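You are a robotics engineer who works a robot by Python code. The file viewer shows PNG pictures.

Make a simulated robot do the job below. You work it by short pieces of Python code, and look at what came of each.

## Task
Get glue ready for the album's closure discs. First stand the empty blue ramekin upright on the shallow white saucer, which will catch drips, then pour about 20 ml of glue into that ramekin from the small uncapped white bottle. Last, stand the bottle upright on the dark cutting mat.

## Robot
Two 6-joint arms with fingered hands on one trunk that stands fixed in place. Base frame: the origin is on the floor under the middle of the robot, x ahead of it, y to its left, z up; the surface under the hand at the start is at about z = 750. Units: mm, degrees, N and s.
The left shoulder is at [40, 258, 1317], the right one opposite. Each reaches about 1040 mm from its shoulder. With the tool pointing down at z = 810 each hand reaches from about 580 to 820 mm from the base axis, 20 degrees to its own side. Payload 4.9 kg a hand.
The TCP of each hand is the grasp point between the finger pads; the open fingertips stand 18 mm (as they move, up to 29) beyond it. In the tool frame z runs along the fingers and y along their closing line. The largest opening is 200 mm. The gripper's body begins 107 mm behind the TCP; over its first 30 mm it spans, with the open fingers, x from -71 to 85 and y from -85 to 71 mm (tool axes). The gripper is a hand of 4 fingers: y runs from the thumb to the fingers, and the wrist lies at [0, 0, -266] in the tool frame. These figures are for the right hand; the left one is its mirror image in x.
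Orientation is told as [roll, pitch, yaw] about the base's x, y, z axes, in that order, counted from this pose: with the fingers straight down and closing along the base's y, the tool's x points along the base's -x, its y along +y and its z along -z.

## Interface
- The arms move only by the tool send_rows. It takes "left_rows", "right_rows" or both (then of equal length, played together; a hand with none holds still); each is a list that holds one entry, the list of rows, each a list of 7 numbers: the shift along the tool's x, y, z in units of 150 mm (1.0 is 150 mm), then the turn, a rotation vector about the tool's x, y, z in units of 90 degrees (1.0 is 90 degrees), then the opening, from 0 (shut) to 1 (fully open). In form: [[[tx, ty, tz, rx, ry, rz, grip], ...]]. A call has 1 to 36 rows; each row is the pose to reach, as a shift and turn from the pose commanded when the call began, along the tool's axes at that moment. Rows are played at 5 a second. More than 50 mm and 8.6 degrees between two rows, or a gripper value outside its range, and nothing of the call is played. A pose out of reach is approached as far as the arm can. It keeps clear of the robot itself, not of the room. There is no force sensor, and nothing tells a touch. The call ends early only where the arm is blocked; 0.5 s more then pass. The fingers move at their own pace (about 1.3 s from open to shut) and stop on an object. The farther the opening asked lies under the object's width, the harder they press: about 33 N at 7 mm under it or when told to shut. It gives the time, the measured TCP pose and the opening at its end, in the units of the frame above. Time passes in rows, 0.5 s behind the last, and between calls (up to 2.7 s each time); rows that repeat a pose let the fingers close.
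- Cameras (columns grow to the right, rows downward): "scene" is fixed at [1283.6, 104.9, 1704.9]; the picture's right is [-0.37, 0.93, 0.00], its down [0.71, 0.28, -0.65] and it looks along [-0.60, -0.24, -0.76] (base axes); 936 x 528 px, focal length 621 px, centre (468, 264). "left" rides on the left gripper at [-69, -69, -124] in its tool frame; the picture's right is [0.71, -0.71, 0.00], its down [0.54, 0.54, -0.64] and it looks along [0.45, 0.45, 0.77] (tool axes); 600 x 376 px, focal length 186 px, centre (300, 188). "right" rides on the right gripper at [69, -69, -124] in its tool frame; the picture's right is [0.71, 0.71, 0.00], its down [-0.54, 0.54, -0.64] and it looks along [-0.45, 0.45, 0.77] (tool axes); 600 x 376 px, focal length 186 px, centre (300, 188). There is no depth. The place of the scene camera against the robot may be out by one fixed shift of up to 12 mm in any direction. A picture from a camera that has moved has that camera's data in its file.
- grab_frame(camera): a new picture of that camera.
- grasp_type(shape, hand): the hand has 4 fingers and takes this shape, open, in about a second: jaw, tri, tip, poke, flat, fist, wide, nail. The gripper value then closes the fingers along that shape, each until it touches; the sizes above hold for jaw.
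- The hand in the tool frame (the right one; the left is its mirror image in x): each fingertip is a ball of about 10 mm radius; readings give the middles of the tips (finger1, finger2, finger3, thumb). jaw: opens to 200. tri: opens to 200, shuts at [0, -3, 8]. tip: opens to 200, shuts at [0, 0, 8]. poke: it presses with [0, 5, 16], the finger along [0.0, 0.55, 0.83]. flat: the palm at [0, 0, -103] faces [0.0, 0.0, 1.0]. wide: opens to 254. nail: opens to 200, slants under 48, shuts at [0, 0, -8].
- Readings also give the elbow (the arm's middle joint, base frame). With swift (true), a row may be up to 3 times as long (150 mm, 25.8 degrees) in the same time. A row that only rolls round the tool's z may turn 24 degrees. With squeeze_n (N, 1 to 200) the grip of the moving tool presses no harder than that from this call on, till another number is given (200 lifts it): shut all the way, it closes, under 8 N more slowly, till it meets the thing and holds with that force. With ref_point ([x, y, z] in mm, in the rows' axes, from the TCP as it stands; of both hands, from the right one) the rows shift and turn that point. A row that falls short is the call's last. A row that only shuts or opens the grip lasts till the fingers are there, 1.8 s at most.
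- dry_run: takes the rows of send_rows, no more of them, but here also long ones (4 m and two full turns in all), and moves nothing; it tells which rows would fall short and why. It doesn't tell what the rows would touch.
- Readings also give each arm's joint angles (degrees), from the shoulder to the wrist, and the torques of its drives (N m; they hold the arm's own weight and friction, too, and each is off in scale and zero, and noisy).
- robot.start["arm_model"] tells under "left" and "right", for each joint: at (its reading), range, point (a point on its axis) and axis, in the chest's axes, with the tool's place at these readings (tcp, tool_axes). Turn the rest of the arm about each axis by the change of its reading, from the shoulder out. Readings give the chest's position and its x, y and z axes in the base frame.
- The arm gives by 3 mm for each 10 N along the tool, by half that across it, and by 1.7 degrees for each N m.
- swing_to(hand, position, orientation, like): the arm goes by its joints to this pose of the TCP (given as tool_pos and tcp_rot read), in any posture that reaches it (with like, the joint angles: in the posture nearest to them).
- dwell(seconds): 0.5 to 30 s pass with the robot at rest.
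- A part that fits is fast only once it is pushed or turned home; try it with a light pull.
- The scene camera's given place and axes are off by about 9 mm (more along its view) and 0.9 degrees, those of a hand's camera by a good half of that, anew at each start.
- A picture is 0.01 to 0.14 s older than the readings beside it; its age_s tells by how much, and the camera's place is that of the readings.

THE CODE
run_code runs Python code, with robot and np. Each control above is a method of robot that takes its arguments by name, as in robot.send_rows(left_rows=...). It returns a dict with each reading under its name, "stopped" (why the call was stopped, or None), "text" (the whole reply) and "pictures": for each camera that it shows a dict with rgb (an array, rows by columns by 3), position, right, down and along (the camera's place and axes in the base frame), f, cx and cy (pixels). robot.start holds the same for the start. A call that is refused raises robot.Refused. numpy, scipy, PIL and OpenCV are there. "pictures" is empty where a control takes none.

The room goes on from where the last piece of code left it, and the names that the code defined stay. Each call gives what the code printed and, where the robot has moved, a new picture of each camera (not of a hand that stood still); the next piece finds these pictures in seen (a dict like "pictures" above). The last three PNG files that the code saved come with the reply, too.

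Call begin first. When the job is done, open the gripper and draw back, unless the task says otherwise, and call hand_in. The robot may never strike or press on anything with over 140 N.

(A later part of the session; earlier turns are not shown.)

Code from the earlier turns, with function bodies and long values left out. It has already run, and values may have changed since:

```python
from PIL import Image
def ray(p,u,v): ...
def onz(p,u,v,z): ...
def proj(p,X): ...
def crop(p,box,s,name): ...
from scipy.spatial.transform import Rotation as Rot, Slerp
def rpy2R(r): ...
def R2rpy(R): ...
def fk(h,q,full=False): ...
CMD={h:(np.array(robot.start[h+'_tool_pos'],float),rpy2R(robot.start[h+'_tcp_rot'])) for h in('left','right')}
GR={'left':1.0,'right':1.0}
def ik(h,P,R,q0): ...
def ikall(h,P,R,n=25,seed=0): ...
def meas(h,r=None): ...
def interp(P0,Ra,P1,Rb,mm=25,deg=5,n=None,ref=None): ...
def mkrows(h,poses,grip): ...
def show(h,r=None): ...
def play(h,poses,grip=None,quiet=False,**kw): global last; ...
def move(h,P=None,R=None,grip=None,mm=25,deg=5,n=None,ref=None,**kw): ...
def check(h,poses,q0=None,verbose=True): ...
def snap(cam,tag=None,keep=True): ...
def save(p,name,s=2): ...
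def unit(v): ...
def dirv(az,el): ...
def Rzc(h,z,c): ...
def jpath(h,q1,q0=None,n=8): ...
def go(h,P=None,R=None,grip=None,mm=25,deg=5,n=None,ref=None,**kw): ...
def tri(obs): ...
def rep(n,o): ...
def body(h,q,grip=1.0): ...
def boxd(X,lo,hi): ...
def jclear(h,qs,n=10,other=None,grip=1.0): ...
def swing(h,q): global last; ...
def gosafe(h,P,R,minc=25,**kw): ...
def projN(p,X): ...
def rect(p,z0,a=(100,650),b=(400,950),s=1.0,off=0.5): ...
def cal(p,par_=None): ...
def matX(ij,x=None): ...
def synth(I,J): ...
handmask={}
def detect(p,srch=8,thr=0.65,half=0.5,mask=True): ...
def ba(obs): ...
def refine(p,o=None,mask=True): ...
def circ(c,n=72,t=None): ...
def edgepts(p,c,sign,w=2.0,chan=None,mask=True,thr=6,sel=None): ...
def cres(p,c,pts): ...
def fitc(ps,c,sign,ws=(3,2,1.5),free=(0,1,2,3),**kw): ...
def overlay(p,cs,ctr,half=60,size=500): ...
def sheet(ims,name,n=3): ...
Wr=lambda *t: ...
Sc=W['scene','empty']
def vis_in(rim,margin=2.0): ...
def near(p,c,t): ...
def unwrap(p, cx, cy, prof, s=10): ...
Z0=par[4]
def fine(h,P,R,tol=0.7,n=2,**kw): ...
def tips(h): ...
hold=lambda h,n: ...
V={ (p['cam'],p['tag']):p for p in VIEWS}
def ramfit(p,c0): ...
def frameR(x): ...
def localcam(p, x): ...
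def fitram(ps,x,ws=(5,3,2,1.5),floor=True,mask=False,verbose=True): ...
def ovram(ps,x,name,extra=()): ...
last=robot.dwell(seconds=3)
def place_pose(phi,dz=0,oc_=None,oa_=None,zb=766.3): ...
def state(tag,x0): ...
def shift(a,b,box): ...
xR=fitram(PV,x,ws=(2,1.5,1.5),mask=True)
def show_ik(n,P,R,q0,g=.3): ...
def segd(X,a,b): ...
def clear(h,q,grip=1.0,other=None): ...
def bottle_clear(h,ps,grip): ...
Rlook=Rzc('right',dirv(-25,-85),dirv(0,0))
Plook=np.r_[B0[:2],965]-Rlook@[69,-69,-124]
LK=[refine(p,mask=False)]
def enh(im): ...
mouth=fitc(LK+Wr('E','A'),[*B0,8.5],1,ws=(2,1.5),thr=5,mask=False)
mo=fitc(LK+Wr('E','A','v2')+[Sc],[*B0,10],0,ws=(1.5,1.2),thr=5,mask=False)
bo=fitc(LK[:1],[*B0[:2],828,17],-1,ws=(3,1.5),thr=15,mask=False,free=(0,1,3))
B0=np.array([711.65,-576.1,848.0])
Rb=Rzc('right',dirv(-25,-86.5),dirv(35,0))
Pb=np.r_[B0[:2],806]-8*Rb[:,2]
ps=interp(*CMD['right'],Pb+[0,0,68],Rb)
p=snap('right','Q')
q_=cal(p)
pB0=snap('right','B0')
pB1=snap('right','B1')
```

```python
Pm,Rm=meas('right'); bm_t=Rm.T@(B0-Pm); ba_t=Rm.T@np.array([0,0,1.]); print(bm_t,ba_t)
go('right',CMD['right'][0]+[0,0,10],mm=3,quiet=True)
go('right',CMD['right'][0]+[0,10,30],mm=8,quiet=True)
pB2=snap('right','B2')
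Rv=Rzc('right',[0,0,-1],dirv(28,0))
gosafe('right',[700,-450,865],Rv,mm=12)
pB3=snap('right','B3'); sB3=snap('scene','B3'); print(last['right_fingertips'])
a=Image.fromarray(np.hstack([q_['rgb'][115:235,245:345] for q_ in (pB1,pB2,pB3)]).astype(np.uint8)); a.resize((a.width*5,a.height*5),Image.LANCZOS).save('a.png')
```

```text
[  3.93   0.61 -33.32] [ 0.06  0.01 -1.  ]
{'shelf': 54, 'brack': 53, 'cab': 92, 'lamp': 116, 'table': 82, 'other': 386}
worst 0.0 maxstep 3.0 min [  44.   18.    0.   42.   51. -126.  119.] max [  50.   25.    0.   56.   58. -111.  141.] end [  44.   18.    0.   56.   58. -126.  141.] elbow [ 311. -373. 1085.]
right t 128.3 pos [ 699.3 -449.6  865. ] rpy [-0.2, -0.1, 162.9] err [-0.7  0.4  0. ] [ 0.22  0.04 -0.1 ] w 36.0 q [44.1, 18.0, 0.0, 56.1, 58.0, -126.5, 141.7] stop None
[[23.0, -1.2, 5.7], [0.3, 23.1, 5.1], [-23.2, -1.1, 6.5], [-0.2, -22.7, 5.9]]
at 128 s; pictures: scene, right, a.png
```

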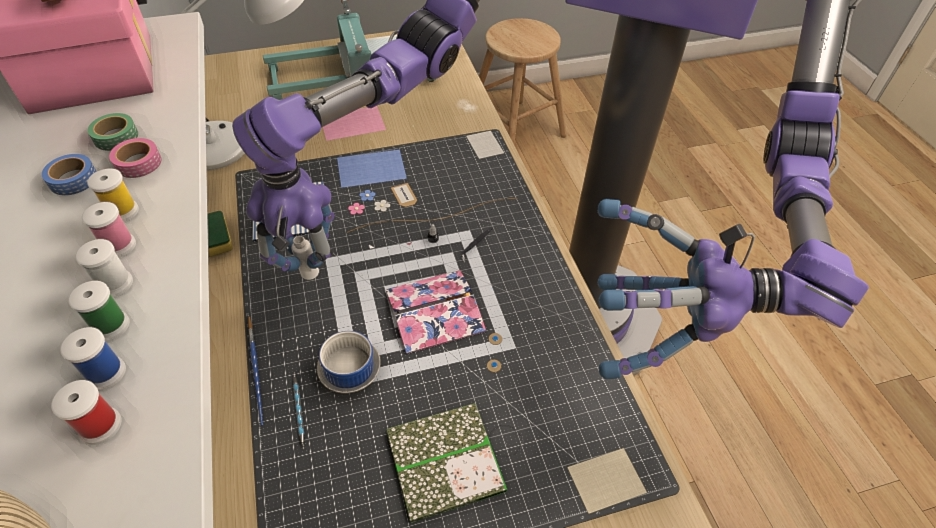

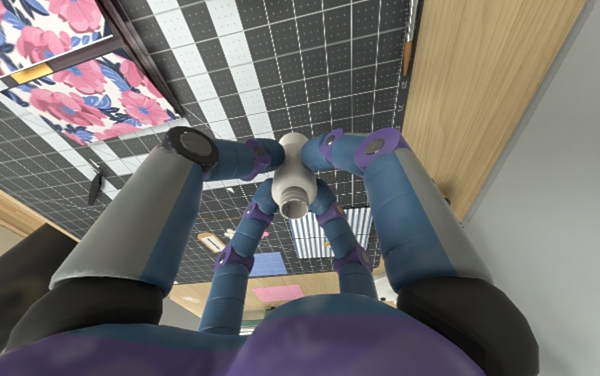

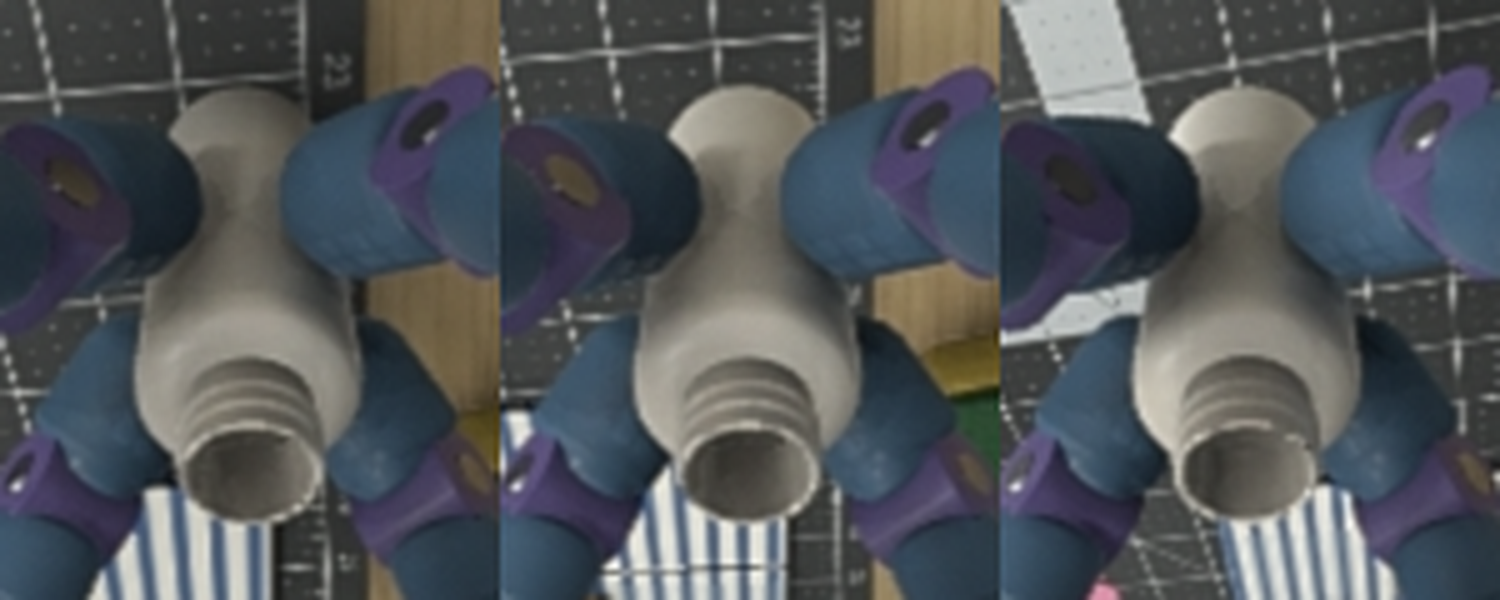

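```python
def toolcam(p):
    q=cal(p); P,R=p['tool']; q.update(position=R.T@(q['position']-P),right=R.T@q['right'],down=R.T@q['down'],along=R.T@q['along']); return q
tc=toolcam(pB3); print(tc['position'])
for n,(u,v),ax in (('f3 PIP',(232,262),1),('f3 DIP',(258,212),1),('f2 PIP',(352,262),0),('f2 DIP',(330,213),0),('f3 base',(218,325),1)):
    o,d=ray(tc,u,v); print(n,o-d*o[ax]/d[ax])
# bottle in the tool
def fitbottle(p,x0,others=()):
    # x: mouth centre (tool), tilt rx, ry ; object frame z along bottle axis
    tcs=[toolcam(p)]
    for s_ in others:
        q=dict(s_); P,R=p['tool']; q.update(position=R.T@(q['position']-P),right=R.T@q['right'],down=R.T@q['down'],along=R.T@q['along']); tcs.append(q)
    F=np.diag([1.,-1,-1])
    out=[]
    for q in tcs:
        q=dict(q); q.update(position=F@q['position'],right=F@q['right'],down=F@q['down'],along=F@q['along']); out.append(q)
    return out
F=np.diag([1.,-1,-1])
xb=np.r_[F@[3.2,0.6,-33.4],0.3,3.2]
cs=fitbottle(pB3,xb,[cal(sB3),cal(snap('left','B3'))])
CB=[[0,0,0,8.5],[0,0,-20,17],[0,0,-96.8,16.5]]
sheet([overlay(localcam(q,xb),CB,[0,0,-40],60,500) for q in cs],'a.png')
```

```text
[  68.5   -60.49 -119.4 ]
f3 PIP [-69.39   0.   -42.85]
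f3 DIP [-46.06  -0.    -4.2 ]
f2 PIP [  0.    64.48 -44.93]
f2 DIP [ 0.   45.2  -6.19]
f3 base [-62.78  -0.   -85.75]
at 128 s; pictures: a.png
```

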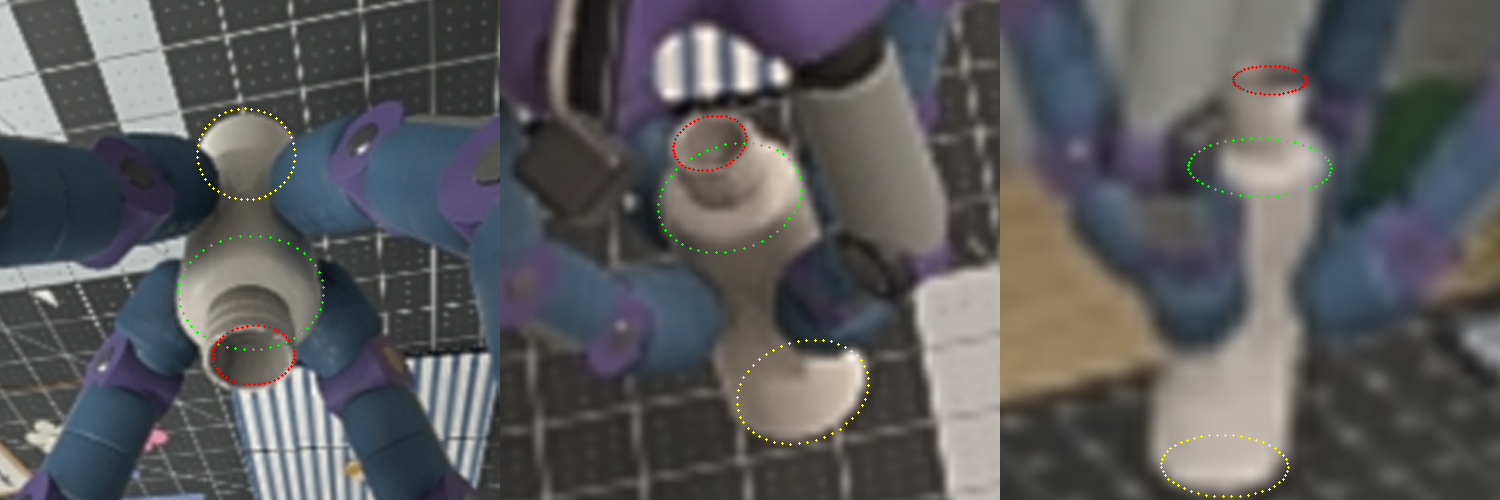

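```python
bm_t=F@xb[:3]; ba_t=F@frameR(xb)[:,2]; print(bm_t,ba_t)
AZ=24.
ct=unit([1,-1,0]); up_t=unit(ct-ba_t*(ct@ba_t))
lip_t=bm_t-8.5*up_t
def pourR(th,az=None):
    az=AZ if az is None else az
    b=np.cos(np.radians(th))*np.array([0,0,1.])-np.sin(np.radians(th))*dirv(az,0); u=dirv(az,th)
    return np.c_[u,np.cross(b,u),b]@np.c_[up_t,np.cross(ba_t,up_t),ba_t].T
def pour(th,zl,off=10):
    R=pourR(th); L=np.r_[xR[:2]+off*dirv(AZ,0)[:2],zl]; return L-R@lip_t,R
def handpts():
    o=[]
    for d in ([1,0],[0,1],[-1,0],[0,-1]):
        d=np.array(d+[0.]); ch=[(25,6),(46,-5),(69,-44),(58,-100)]
        for a,b in zip(ch[:-1],ch[1:]):
            for s in np.linspace(0,1,6): o.append((d*(a[0]+(b[0]-a[0])*s)+[0,0,a[1]+(b[1]-a[1])*s],13.5))
        o.append((d*48+[0,0,-125],28))
    for s in np.linspace(20,90,8): o.append((bm_t-ba_t*s,19))
    return np.array([a for a,b in o]),np.array([b for a,b in o])
HP,HRd=handpts()
def ramclear(P,R):
    X=P+HP@R.T; r_=np.hypot(X[:,0]-xR[0],X[:,1]-xR[1])
    d=np.hypot(np.maximum(r_-46,0),np.maximum(X[:,2]-817,0))-HRd
    return d.min()
q=np.array(last['right_joint angles'])
for th in (0,15,30,45,60,70,75,80,85,90,95,100):
    zs=[z for z in range(840,960,2) if ramclear(*pour(th,z))>12]
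    P,R=pour(th,zs[0]); q,e=ik('right',P,R,q); print(th,zs[0],P.round(),q.round(),round(e,1),clear('right',q,.15))
```

```text
[  3.2   0.6 -33.4] [ 0.06  0.01 -1.  ]
0 940 [ 847. -288.  906.] [ 74.   2.   0.  10.  26. -91. 137.] 20.3 {'shelf': 66, 'brack': 112, 'cab': 310, 'lamp': 270, 'table': 132}
15 934 [ 854. -284.  904.] [ 60.   4.   0.  34.  35. -93. 136.] 0.0 {'shelf': 70, 'brack': 96, 'cab': 287, 'lamp': 255, 'table': 125}
30 918 [ 861. -281.  893.] [ 46.   6.   0.  53.  41. -83. 130.] 0.0 {'shelf': 108, 'brack': 112, 'cab': 265, 'lamp': 234, 'table': 111}
45 886 [ 866. -279.  868.] [ 37.   8.   0.  59.  46. -63. 118.] 0.0 {'shelf': 170, 'brack': 167, 'cab': 275, 'lamp': 221, 'table': 83}
60 880 [ 869. -278.  870.] [ 30.  10.   0.  61.  59. -45. 101.] 0.0 {'shelf': 221, 'brack': 217, 'cab': 297, 'lamp': 212, 'table': 85}
70 880 [ 871. -277.  876.] [ 28.  11.   0.  59.  76. -35.  80.] 0.0 {'shelf': 243, 'brack': 244, 'cab': 319, 'lamp': 211, 'table': 87}
75 882 [ 871. -277.  881.] [ 28.  11.   0.  57.  89. -32.  67.] 0.0 {'shelf': 248, 'brack': 245, 'cab': 330, 'lamp': 212, 'table': 84}
80 884 [ 871. -277.  886.] [ 28.  11.   0.  54. 105. -32.  52.] 0.0 {'shelf': 253, 'brack': 248, 'cab': 343, 'lamp': 213, 'table': 77}
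85 884 [ 870. -277.  889.] [ 28.  10.   0.  51. 121. -34.  36.] 0.0 {'shelf': 261, 'brack': 252, 'cab': 359, 'lamp': 215, 'table': 69}
90 886 [ 870. -277.  894.] [ 29.  10.   0.  46. 136. -38.  24.] 0.0 {'shelf': 267, 'brack': 257, 'cab': 373, 'lamp': 216, 'table': 53}
95 886 [ 869. -278.  897.] [ 32.  10.   0.  39. 149. -45.  15.] 0.0 {'shelf': 277, 'brack': 263, 'cab': 390, 'lamp': 218, 'table': 33}
100 890 [ 868. -278.  904.] [ 35.   9.   0.  32. 159. -53.  10.] 0.0 {'shelf': 283, 'brack': 268, 'cab': 394, 'lamp': 219, 'table': 17}
at 128 s; pictures: none, as the robot has not moved
```

```python
rq=[]; q=np.array([37,8,0,59,46,-63,118.])
for th,zl in ((30,920),(45,930),(55,930),(55,882),(70,882),(85,884),(95,886)):
    q,e=ik('right',*pour(th,zl),q); rq.append(q)
RX=np.vstack([body('right',q,.2)[0] for q in rq]); RR_=np.concatenate([body('right',q,.2)[1] for q in rq])
tl=toolcam(V['left','L3']); Cl=tl['position']; Ml=np.c_[tl['right'],tl['down'],tl['along']]
def leftpose(az,el,D,u,v,roll):
    T=np.r_[xR[:2]-38*dirv(az,0)[:2],779]; los=-dirv(az,el); C=T-D*los
    dt=unit(Ml@[(u-300)/186.3,(v-188)/186.3,1]); cu=unit([-1,-1,0]); cu=unit(cu-dt*(cu@dt))
    upw=unit(np.array([0,0,1.])-los*los[2]); upw=Rot.from_rotvec(los*np.radians(roll)).apply(upw)
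    R=np.c_[upw,np.cross(los,upw),los]@np.c_[cu,np.cross(dt,cu),dt].T
    P=C-R@Cl; Mc=R@Ml
    cam=dict(position=C,right=Mc[:,0],down=Mc[:,1],along=Mc[:,2],f=186.3,cx=300,cy=188)
    return P,R,np.linalg.norm(projN(cam,T+[0,0,1])[0]-projN(cam,T)[0])
rg=np.random.default_rng(1); cand=[]
for i in range(40000):
    a=(rg.uniform(95,150),rg.uniform(32,37),rg.uniform(200,400),rg.uniform(200,400),rg.uniform(55,90),rg.uniform(-180,180))
    P,R,sc=leftpose(*a); Wp=P-266*R[:,2]; d=np.linalg.norm(Wp-[40,258.1,1317])
    if d>765: continue
    La=(d*d+375**2-399**2)/750
    if (258-Wp[1])>0.375*La: continue
    X=np.vstack([P+HP[:-8]@R.T,P+R@[0,0,-190],Wp,P+R@[-69,-69,-130]]); rr=np.r_[HRd[:-8],45,80,28]
    if (X[:,2]-rr).min()<751+50: continue
    if (np.linalg.norm(X[:,None]-RX[None],axis=2)-rr[:,None]-RR_[None]).min()<35: continue
    if (np.hypot(np.maximum(np.hypot(X[:,0]-xR[0],X[:,1]-xR[1])-55,0),np.maximum(X[:,2]-817,0))-rr).min()<35: continue
    cand.append((sc,a))
cand.sort(key=lambda c:-c[0]); print(len(cand))
for sc,a in cand[:8]:
    P,R,_=leftpose(*a); print(round(sc,2),np.round(a),P.round(),[q.round() for q in ikall('left',P,R,10)])
```

```text
2147
0.72 [138.  34. 320. 201.  62.  83.] [ 770. -129.  842.] [array([ 45., -22.,   0.,  42.,  29., -75.,  37.])]
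0.71 [135.  33. 371. 200.  56.  59.] [ 716. -103.  845.] [array([ 33., -20.,   0.,  61.,  45., -89.,  55.])]
0.71 [135.  35. 371. 205.  61.  23.] [ 670. -142.  841.] [array([ 25., -20.,   0.,  66.,  57., -86.,  80.])]
0.71 [133.  36. 357. 206.  65.  17.] [ 678. -155.  839.] [array([ 28., -20.,   0.,  61.,  60., -84.,  82.])]
0.71 [140.  33. 282. 375.  66.  72.] [ 827. -166.  875.] [array([  35.,  -21.,    0.,   39., -117.,   26.,  145.]), array([ 35., -21.,   0.,  39.,  76., -26., -22.])]
0.7 [135.  33. 289. 252.  58.  83.] [ 813. -154.  840.] [array([ 51., -20.,   0.,  27.,  37., -53.,  18.])]
0.7 [ 96.  33. 310. 394.  58. -96.] [ 720. -161.  847.] []
0.7 [137.  32. 308. 398.  57.  78.] [ 822. -151.  909.] [array([ 32., -20.,   0.,  48.,  79., -32., -27.]), array([  32.,  -20.,    0.,   48., -118.,   32.,  137.])]
at 128 s; pictures: none, as the robot has not moved
```

```python
Pl,Rl,sc=leftpose(134,35,350,225,58,55); print(Pl,sc)
ql,e=ik('left',Pl,Rl,[33,-20,0,61,45,-89,55]); print(ql,e,[clear('left',ql,.15,q) for q in rq[2:6]])
gosafe('left',Pl+[-10,40,80],Rl,grip=0.15)
gosafe('left',Pl,Rl,mm=12)
p=snap('left','W0'); save(p,'a.png')
handmask['left0']=handmask['left']
m=np.zeros((376,600),np.uint8); m[:120]=1; handmask['left']=m
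Lw=refine(p); print(Lw['position']-cal(p)['position'])
ovram([Lw],xR,'b.png')
```

```text
[ 737.26 -119.9   842.29] 0.6789518671569358
[ 35.91 -19.26   0.    54.48  45.66 -80.53  53.19] 4.243385562995297e-13 [{'shelf': 405, 'brack': 425, 'cab': 562, 'lamp': 574, 'table': 54, 'other': 71}, {'shelf': 405, 'brack': 425, 'cab': 562, 'lamp': 574, 'table': 54, 'other': 78}, {'shelf': 405, 'brack': 425, 'cab': 562, 'lamp': 574, 'table': 54, 'other': 79}, {'shelf': 405, 'brack': 425, 'cab': 562, 'lamp': 574, 'table': 54, 'other': 80}]
{'shelf': 393, 'brack': 420, 'cab': 567, 'lamp': 597, 'table': 134, 'other': 227}
worst 0.0 maxstep 6.9 min [  30.  -18.    0.   71.   52. -102.   64.] max [ 34.   7.   0.  75. 110. -98.  90.] end [ 34. -18.   0.  71.  52. -98.  64.] elbow [ 264.  141. 1040.]
left t 130.7 pos [724.9 -56.5 939.6] rpy [-11.2, -47.7, -55.1] err [-2.36 23.4  17.31] [-6.11  3.38  1.39] w 47.0 q [33.7, -14.0, 0.0, 72.2, 62.5, -100.8, 69.5] stop None
{'shelf': 394, 'brack': 420, 'cab': 562, 'lamp': 574, 'table': 54, 'other': 176}
worst 0.0 maxstep 11.6 min [ 34. -19.   0.  54.  46. -96.  53.] max [ 36. -18.   0.  69.  51. -81.  63.] end [ 36. -19.   0.  54.  46. -81.  53.] elbow [ 273.  135. 1051.]
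left t 131.6 pos [724.1 -59.2 937.2] rpy [-11.3, -47.6, -55.0] err [-13.16  60.7   94.91] [-6.07  3.49  1.43] w 29.7 q [33.5, -14.1, 0.0, 72.0, 62.2, -100.4, 69.3] stop None
[ 0.65  1.7  -1.39]
at 132 s; pictures: scene, left, a.png, b.png
```

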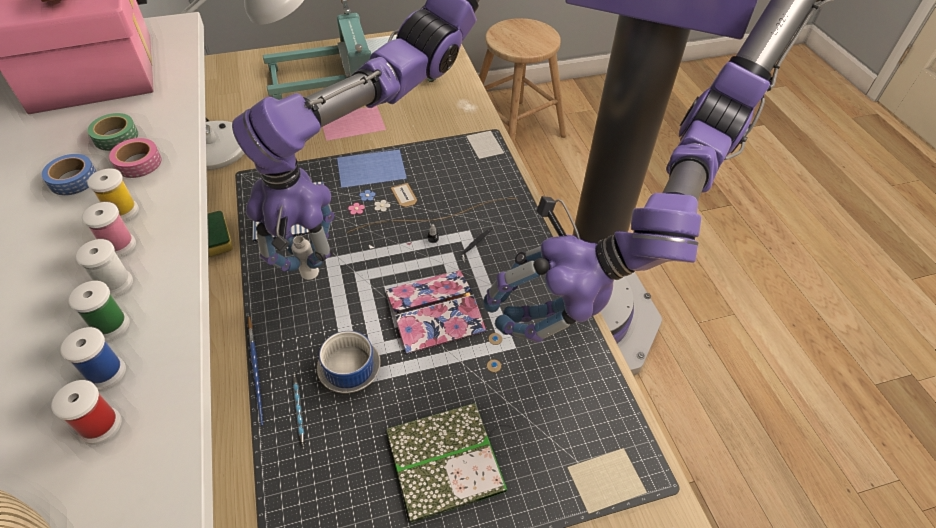

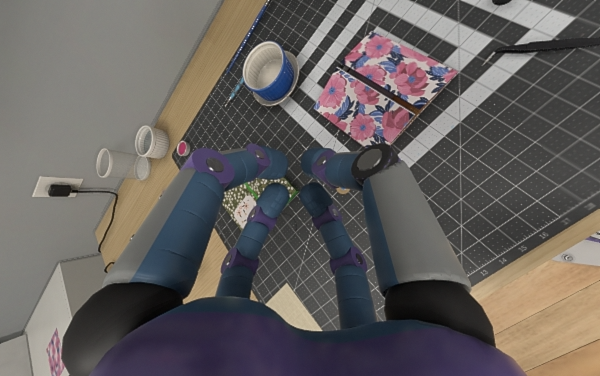

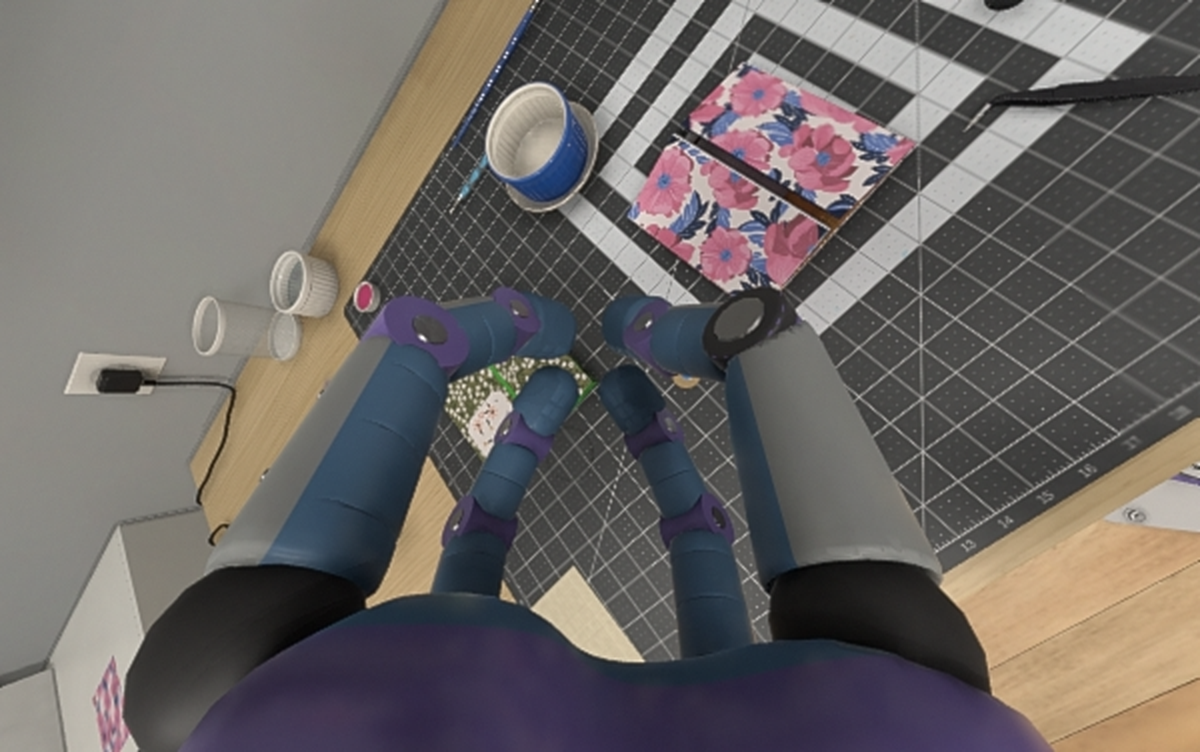

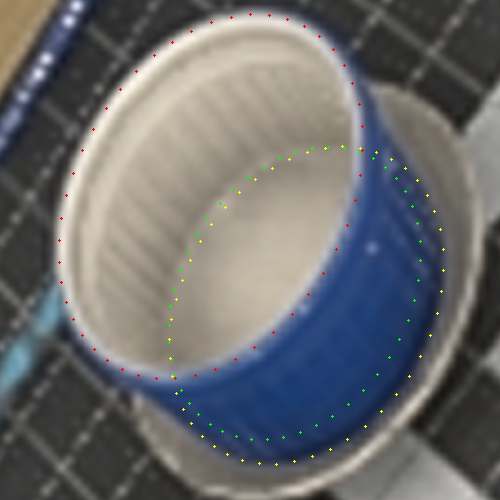

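```python
print(last['text'])
CMD['left']=meas('left')
_play=play
def play(h,poses,grip=None,quiet=False,**kw):
    r=_play(h,poses,grip,quiet,**kw)
    if np.linalg.norm(meas(h)[0]-CMD[h][0])>7 or 'short' in r['text']:
        print(r['text']); CMD[h]=meas(h); raise RuntimeError('fell short')
    return r
```

```text
clock: 131.6
left_tool_pos: [724.1, -59.2, 937.2]
left_tcp_rot: [-11.3, -47.6, -55.0]
left_grip_width: 29.7
left_shape: jaw
left_fingertips: [[-21.2, -0.5, 6.8], [0.6, 21.3, 7.0], [20.5, -0.2, 6.5], [0.7, -23.4, 7.3]]
left_joint angles: [33.5, -14.1, 0.0, 72.0, 62.2, -100.4, 69.3]
left_joint torques: [26.95, -7.99, -1.14, 8.32, 1.28, 1.05, -0.03]
left_elbow: [266.6, 166.8, 1033.4]
left hand out of reach, approached as far as the arm can: row 1 (row 1: the arm would meet the robot's body; short by 9.0 mm and 0.0 degrees)
right_tool_pos: [699.3, -449.6, 865.3]
right_tcp_rot: [-0.3, -0.2, 162.9]
right_grip_width: 36.0
right_shape: jaw
right_fingertips: [[23.0, -1.2, 5.7], [0.3, 23.1, 5.1], [-23.2, -1.1, 6.5], [-0.2, -22.7, 5.9]]
right_joint angles: [44.1, 18.0, 0.0, 56.0, 58.0, -126.5, 141.7]
right_joint torques: [25.41, 9.87, -1.83, 9.98, -0.01, 0.08, 0.11]
right_elbow: [311.9, -375.3, 1085.9]
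left joints allow a turn about the tool's z of: [240.0, -100.0]
chest position: [-0.2, 0.6, 1317.0]
chest axes: [[1.0, 0.0, 0.0], [0.0, 1.0, 0.0], [0.0, 0.0, 1.0]]
at 132 s; pictures: none, as the robot has not moved
```

```python
rg=np.random.default_rng(2); cand=[]
for i in range(60000):
    a=(rg.uniform(95,140),rg.uniform(32,38),rg.uniform(250,450),rg.uniform(150,450),rg.uniform(45,85),rg.uniform(-120,150))
    P,R,sc=leftpose(*a); Wp=P-266*R[:,2]; d=np.linalg.norm(Wp-[40,258.1,1317])
    if d>768: continue
    La=(d*d+375**2-399**2)/750
    if (258-Wp[1])>0.235*La: continue
    X=np.vstack([P+HP[:-8]@R.T,P+R@[0,0,-190],Wp,P+R@[-69,-69,-130]]); rr=np.r_[HRd[:-8],45,80,28]
    if (X[:,2]-rr).min()<751+52: continue
    if (np.linalg.norm(X[:,None]-RX[None],axis=2)-rr[:,None]-RR_[None]).min()<40: continue
    cand.append((sc,a))
cand.sort(key=lambda c:-c[0]); print(len(cand))
for sc,a in cand[:10]:
    P,R,_=leftpose(*a); qs,w=check('left',interp(*CMD['left'],P,R),verbose=False)
    print(round(sc,2),np.round(a),P.round(),qs[-1].round(),round(w,1),qs[:,1].min().round())
```

```text
4038
0.86 [124.  36. 368. 150.  63.  28.] [ 689. -110.  840.] [ 52. -13.   0.  26.  71. -97.  66.] 0.0 -14.0
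0.82 [102.  33. 406. 445.  48. -19.] [807. -20. 850.] [ 29. -14.   0.  63.  38. -57. 102.] 0.0 -14.0
0.81 [120.  35. 408. 444.  46. 136.] [ 776. -161. 1047.] [ 57. -13.   0.  31.  97. -88. -53.] 0.0 -15.0
0.8 [125.  32. 415. 161.  48.  41.] [688. -58. 847.] [  39.  -12.    0.   53.   68. -106.   66.] 0.0 -14.0
0.8 [100.  38. 359. 441.  51.  -1.] [860. -68. 857.] [ 43. -14.   0.  38.  53. -44.  65.] 0.0 -14.0
0.8 [120.  33. 405. 155.  45.  61.] [748. -39. 854.] [ 56. -12.   0.  28.  56. -96.  40.] 0.0 -13.0
0.79 [ 96.  38. 367. 429.  51. -14.] [845. -62. 851.] [ 43. -14.   0.  41.  47. -53.  85.] 0.0 -14.0
0.79 [103.  33. 429. 444.  46. -24.] [785.  -3. 857.] [ 25. -14.   0.  72.  36. -64. 112.] 0.0 -14.0
0.79 [122.  33. 411. 446.  59. 136.] [ 761. -159. 1041.] [ 51. -13.   0.  39.  97. -89. -50.] 0.0 -15.0
0.79 [101.  35. 374. 440.  51.   0.] [855. -54. 855.] [ 40. -12.   0.  42.  57. -44.  63.] 0.0 -14.0
at 132 s; pictures: none, as the robot has not moved
```

```python
Pl,Rl,sc=leftpose(122.5,35.5,380,155,60,32); print(Pl,sc)
mid=CMD['left'][0]+[0,15,0]
ps=interp(*CMD['left'],mid,CMD['left'][1])+interp(mid,CMD['left'][1],Pl,Rl,mm=12)
qs,w=check('left',ps); print([clear('left',qs[-1],.15,q) for q in rq[3:5]])
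d=robot.dry_run(left_rows=[mkrows('left',ps,0.15)]); print(d['text'])
if 'every row' in d['text']:
    play('left',ps)
    p=snap('left','W1'); save(p,'a.png')
    m=np.zeros((376,600),np.uint8); m[:135]=1; handmask['left']=m
    Lw=refine(p); print(Lw['position']-cal(p)['position'])
    ovram([Lw],xR,'b.png')
```

```text
[696.54 -92.31 843.37] 0.8318289819780476
worst 0.0 maxstep 9.0 min [  33.  -13.    0.   27.   64. -104.   63.] max [ 53. -12.   0.  73.  71. -99.  71.] end [ 53. -12.   0.  27.  71. -99.  63.] elbow [ 349.  179. 1121.]
[{'shelf': 411, 'brack': 448, 'cab': 601, 'lamp': 630, 'table': 58, 'other': 117}, {'shelf': 411, 'brack': 448, 'cab': 601, 'lamp': 630, 'table': 58, 'other': 120}]
every row is in reach
left fingertips at the last pose, as now bent (base frame): [[708.0, -109.0, 851.0], [714.0, -90.0, 829.0], [685.0, -83.0, 826.0], [677.0, -103.0, 849.0]]
left t 134.2 pos [696.6 -91.2 843.9] rpy [-34.4, -35.5, -49.1] err [0.06 1.11 0.53] [-0.31 -0.26  0.27] w 30.7 q [51.8, -12.1, 0.0, 28.3, 71.2, -99.1, 63.3] stop None
[ 0.45  1.67 -1.54]
at 134 s; pictures: scene, left, a.png, b.png
```

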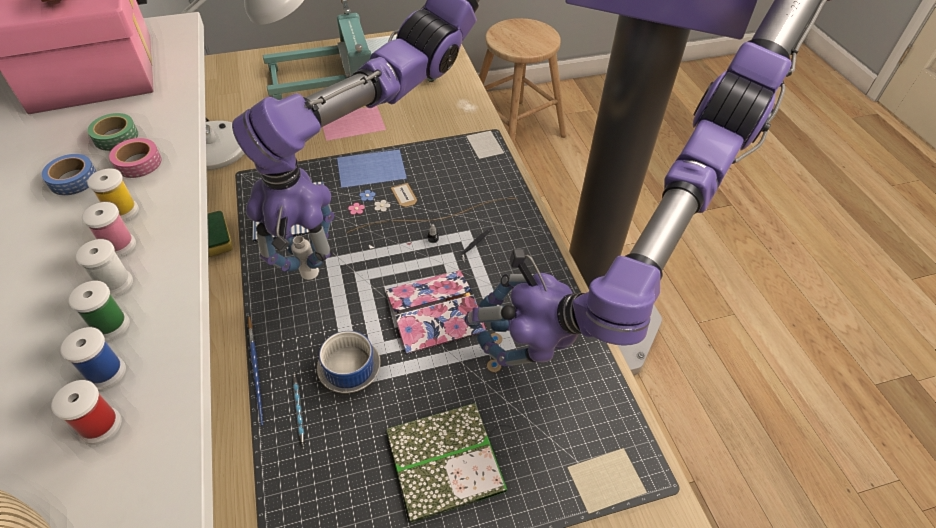

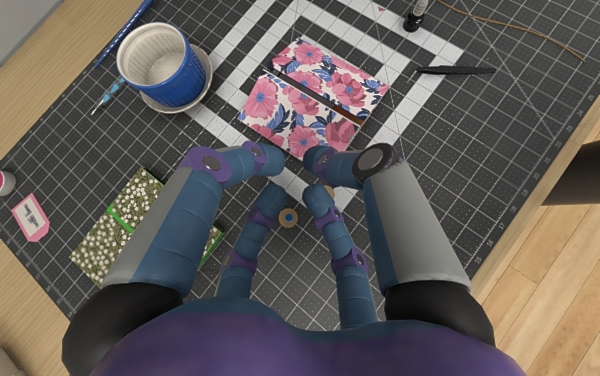

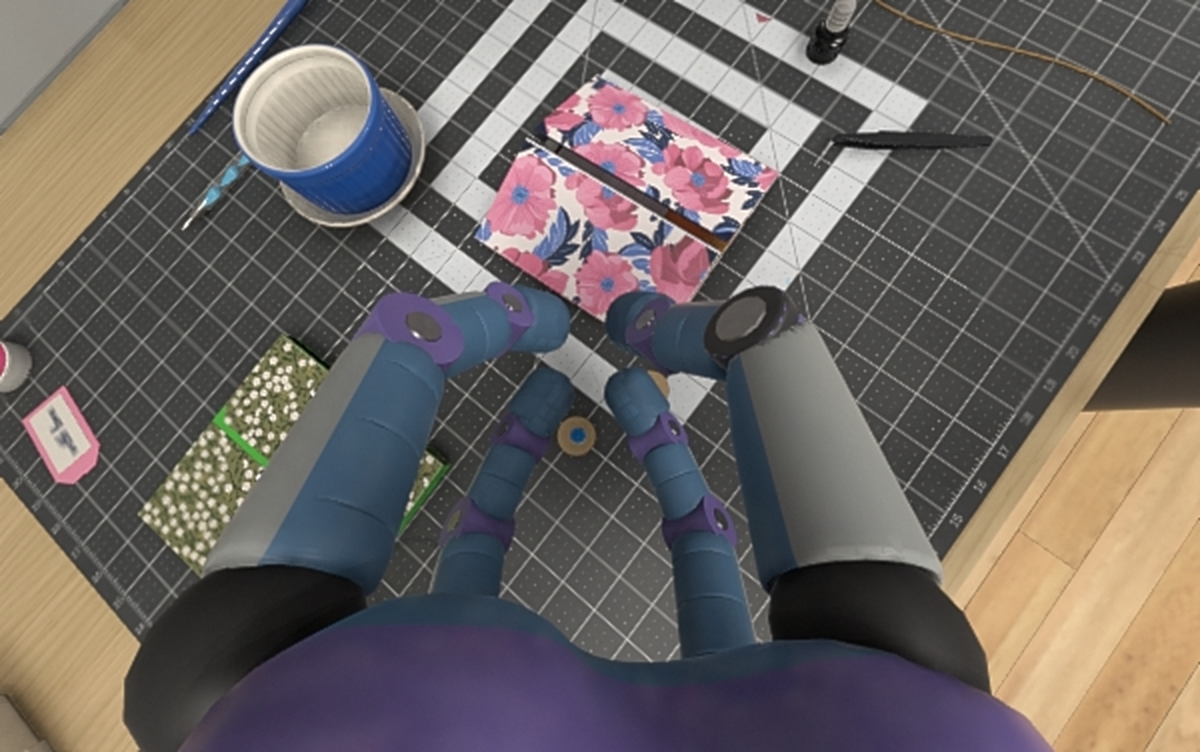

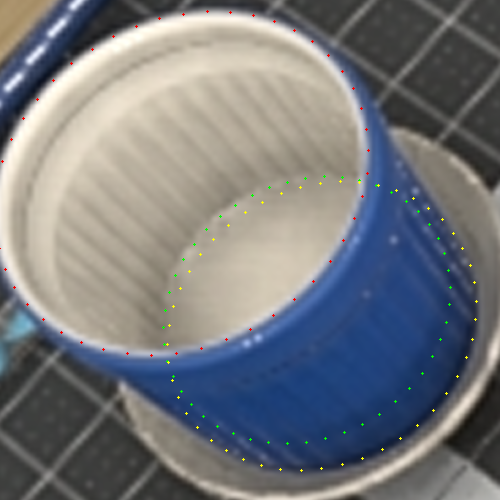

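```python
zz=np.arange(1.75,96.8,.5); rin=np.interp(zz,[0,77,81,83.5,85,97],[16,16,14,10,8.5,8.5])
def kept(th,head=0):
    t=np.radians(th); 
    # liquid where z*cos - x*sin < lip level ; x toward the lip
    xmin=(zz*np.cos(t)-(96.8*np.cos(t)-8.5*np.sin(t)+head))/np.sin(t)
    u=np.clip(xmin/rin,-1,1); return (rin**2*(np.arccos(u)-u*np.sqrt(1-u*u))).sum()*.5/1000
print([(th,round(kept(th),1)) for th in (30,50,55,60,65,70,72,74,76,78,80,82,84,86,88,90)])
P1,R1_=np.array([730,-410,905.]),pourR(15); P2,R2_=pour(30,928)
ps=interp(*CMD['right'],P1,R1_,mm=12,deg=3)+interp(P1,R1_,P2,R2_,mm=12,deg=3)
qs,w=check('right',ps); print(min(ramclear(*x) for x in ps)); qL=np.array(last['left_joint angles'])
print([min(clear('right',q,.15,qL)[k] for q in qs) for k in ('shelf','brack','other')])
print(robot.dry_run(right_rows=[mkrows('right',ps,GR['right'])])['text'])
print(robot.dry_run(right_rows=[mkrows('right',[(P2,R2_),pour(45,900),pour(55,884),pour(70,882),pour(80,883),pour(90,886),pour(95,887)],GR['right'])])['text'])
```

```text
[(30, np.float64(66.7)), (50, np.float64(64.0)), (55, np.float64(62.6)), (60, np.float64(60.6)), (65, np.float64(57.8)), (70, np.float64(53.6)), (72, np.float64(51.3)), (74, np.float64(48.4)), (76, np.float64(44.6)), (78, np.float64(40.2)), (80, np.float64(35.4)), (82, np.float64(30.4)), (84, np.float64(25.4)), (86, np.float64(20.5)), (88, np.float64(15.8)), (90, np.float64(11.4))]
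worst 0.0 maxstep 3.3 min [  36.    6.    0.   54.   42. -125.  131.] max [ 47.  20.   0.  73.  61. -85. 145.] end [ 47.   6.   0.  54.  42. -85. 131.] elbow [ 332. -299. 1086.]
16.019082053215243
[49, 58, 82]
every row is in reach
right fingertips at the last pose, as now bent (base frame): [[883.0, -289.0, 907.0], [857.0, -301.0, 890.0], [845.0, -271.0, 888.0], [871.0, -260.0, 906.0]]
every row is in reach
right fingertips at the last pose, as now bent (base frame): [[879.0, -291.0, 915.0], [882.0, -290.0, 882.0], [871.0, -260.0, 882.0], [867.0, -261.0, 915.0]]
at 134 s; pictures: scene
```

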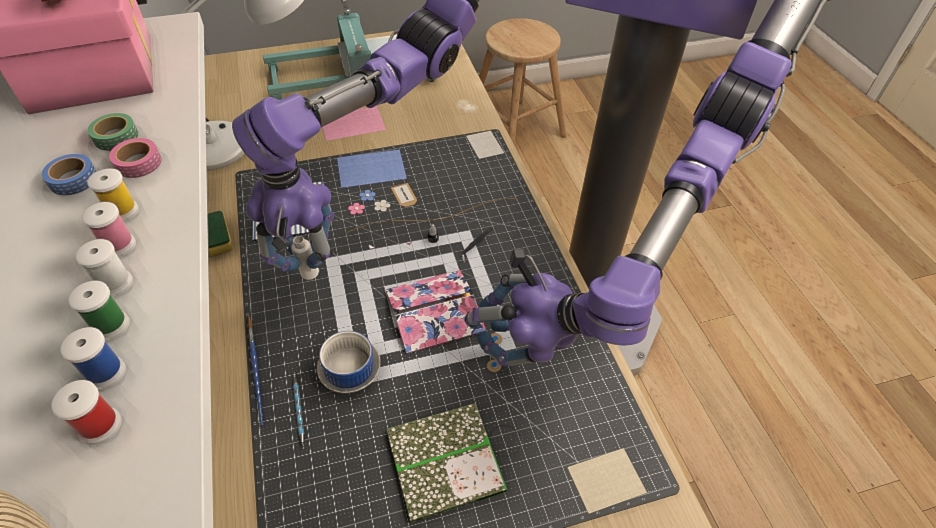

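```python
play('right',ps)
def lipnow():
    P,R=meas('right'); b=R@ba_t
    return P+R@lip_t,np.degrees(np.arccos(b[2]))
def to(th,zl,off=10,deg=2.5,mm=8,quiet=True,n=None):
    P,R=pour(th,zl,off); go('right',P,R,ref=lip_t,deg=deg,mm=mm,quiet=quiet,n=n)
    L,t=lipnow(); print('t',last['clock'],'lip',L,'tilt %.1f'%t,'clr %.0f'%ramclear(*meas('right')))
to(50,925)
def look(tag,name='a.png'):
    r_=snap('right',tag); l_=snap('left',tag); s_=snap('scene',tag)
    def cr(p,box,sz=(520,520)): return np.array(Image.fromarray(p['rgb'].astype(np.uint8)).crop(box).resize(sz,Image.BICUBIC))
    sheet([cr(r_,(225,170,365,310)),cr(l_,(85,0,225,140)),cr(s_,(285,290,405,410))],name)
    return r_,l_,s_
ref_hi=look('ref_hi')
```

```text
right t 138.9 pos [ 861.5 -282.7  904.4] rpy [-22.2, 23.8, 153.9] err [ 0.62 -1.32  1.51] [-0.25 -0.05  0.27] w 34.7 q [46.9, 6.4, 0.0, 53.7, 41.6, -84.6, 131.1] stop None
t 141.5 lip [ 839.69 -292.55  924.65] tilt 50.2 clr 49
at 142 s; pictures: scene, right, a.png
```

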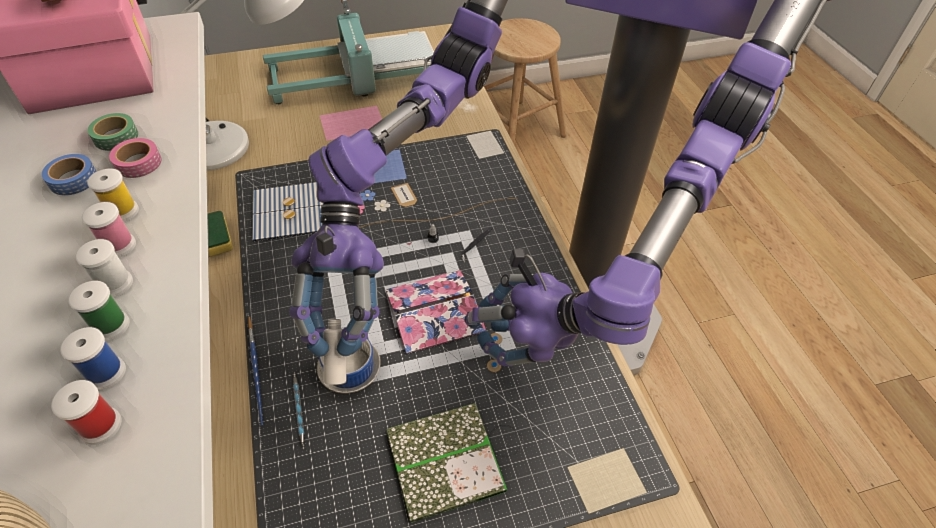

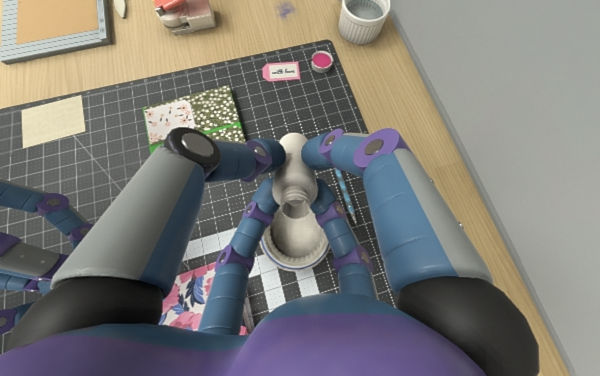

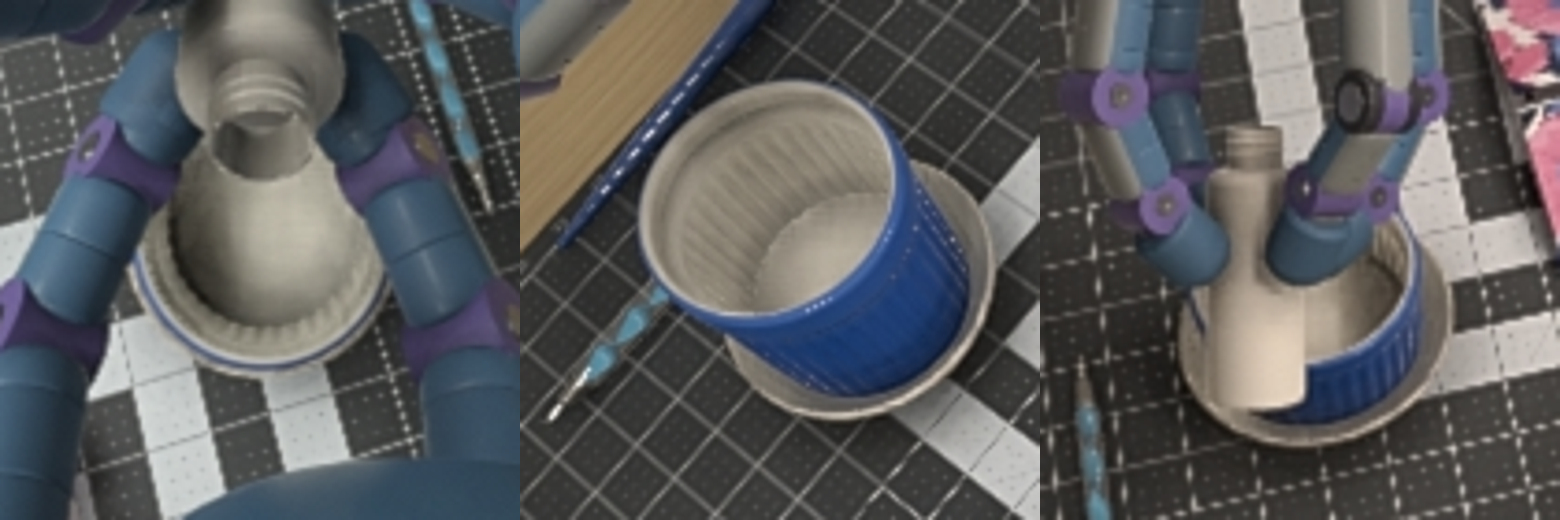

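```python
def avg(cam,n=4,tag=None):
    ps_=[snap(cam,tag,keep=False) for i in range(n)]
    q=dict(ps_[0]); q['rgb']=np.mean([p['rgb'].astype(float) for p in ps_],0); q['sd']=np.std([p['rgb'].astype(float) for p in ps_],0).mean(); return q
REFL=avg('left'); print(REFL['sd'],REFL['position'],Lw['position'])
def neck(p,sz=300): return np.array(Image.fromarray(p['rgb'].astype(np.uint8)).crop((272,182,318,228)).resize((sz,sz),Image.BICUBIC))
N=[neck(pB3),neck(ref_hi[0])]
to(52,883); N.append(neck(snap('right','n52')))
ref_lo=look('ref_lo','b.png')
to(56,882); N.append(neck(snap('right','n56')))
to(60,882); N.append(neck(snap('right','n60')))
to(52,883)
sheet(N,'a.png',5)
```

```text
4.074210875244565 [689.  -64.5 998.9] [685.86 -63.01 998.35]
t 145.1 lip [ 839.26 -291.93  882.49] tilt 51.9 clr 13
t 147.0 lip [ 840.14 -292.25  881.9 ] tilt 56.1 clr 14
t 148.2 lip [ 839.79 -293.17  881.92] tilt 60.1 clr 14
t 149.7 lip [ 840.25 -294.15  882.35] tilt 52.2 clr 13
at 150 s; pictures: scene, right, b.png, a.png
```

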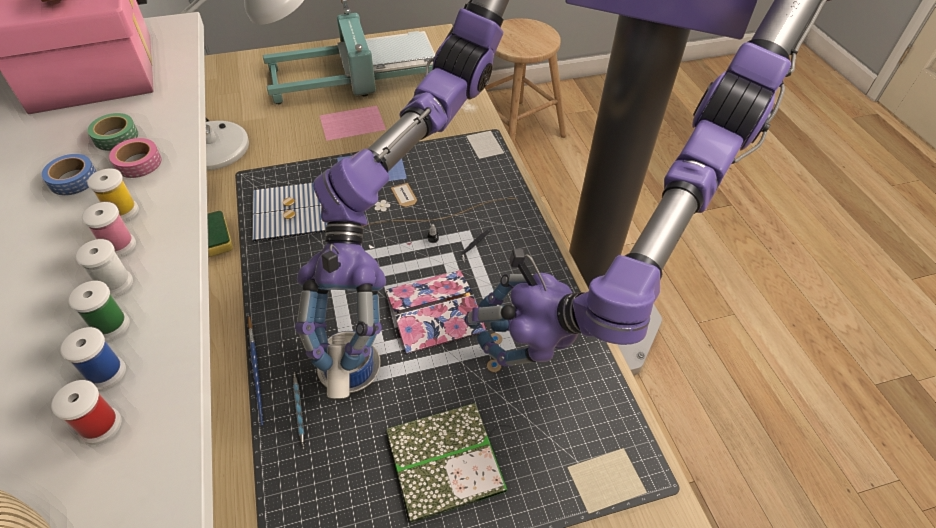

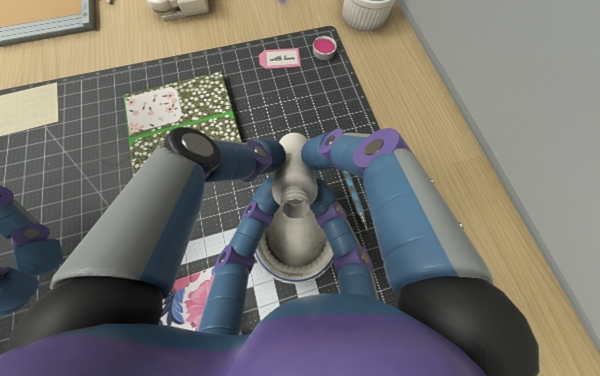

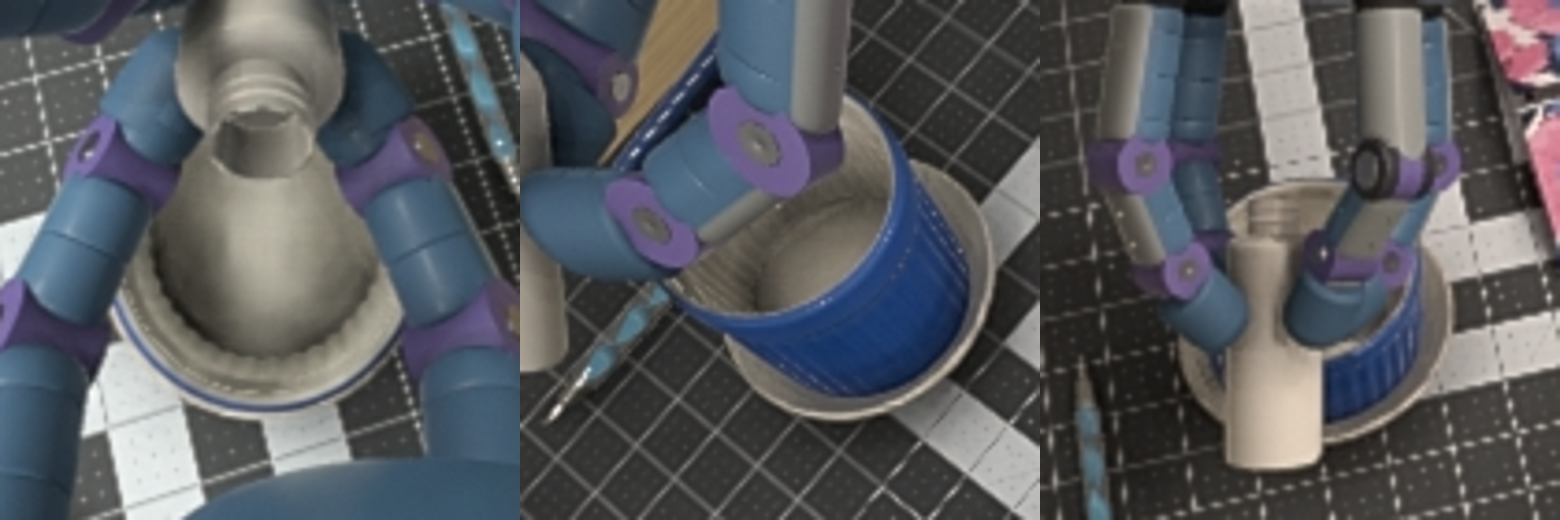

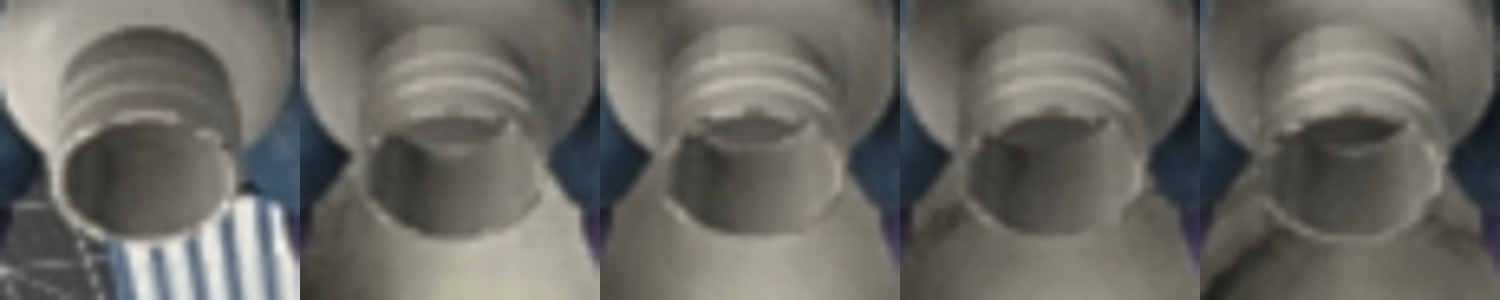

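```python
def cr(p,box,sz): return np.array(Image.fromarray(p['rgb'].astype(np.uint8)).crop(box).resize(sz,Image.BICUBIC))
def col(w=300):
    r_=snap('right',keep=False); l_=snap('left',keep=False)
    return np.vstack([cr(r_,(272,182,318,228),(w,w)),cr(r_,(245,180,345,280),(w,w)),cr(l_,(100,0,210,110),(w,w))])
C=[]
for th in (62,65,67,69,71):
    to(th,882); C.append(col())
to(60,882)
sheet(C,'a.png',5)
```

```text
t 153.1 lip [ 839.22 -292.97  881.83] tilt 61.8 clr 15
t 154.2 lip [ 841.01 -292.36  881.53] tilt 65.0 clr 15
t 155.2 lip [ 839.79 -293.65  881.16] tilt 67.2 clr 14
t 156.3 lip [ 839.56 -292.15  880.82] tilt 68.9 clr 14
t 157.1 lip [ 840.21 -292.75  882.07] tilt 70.9 clr 14
t 159.2 lip [ 839.8  -292.42  881.44] tilt 59.8 clr 14
at 159 s; pictures: scene, right, a.png
```

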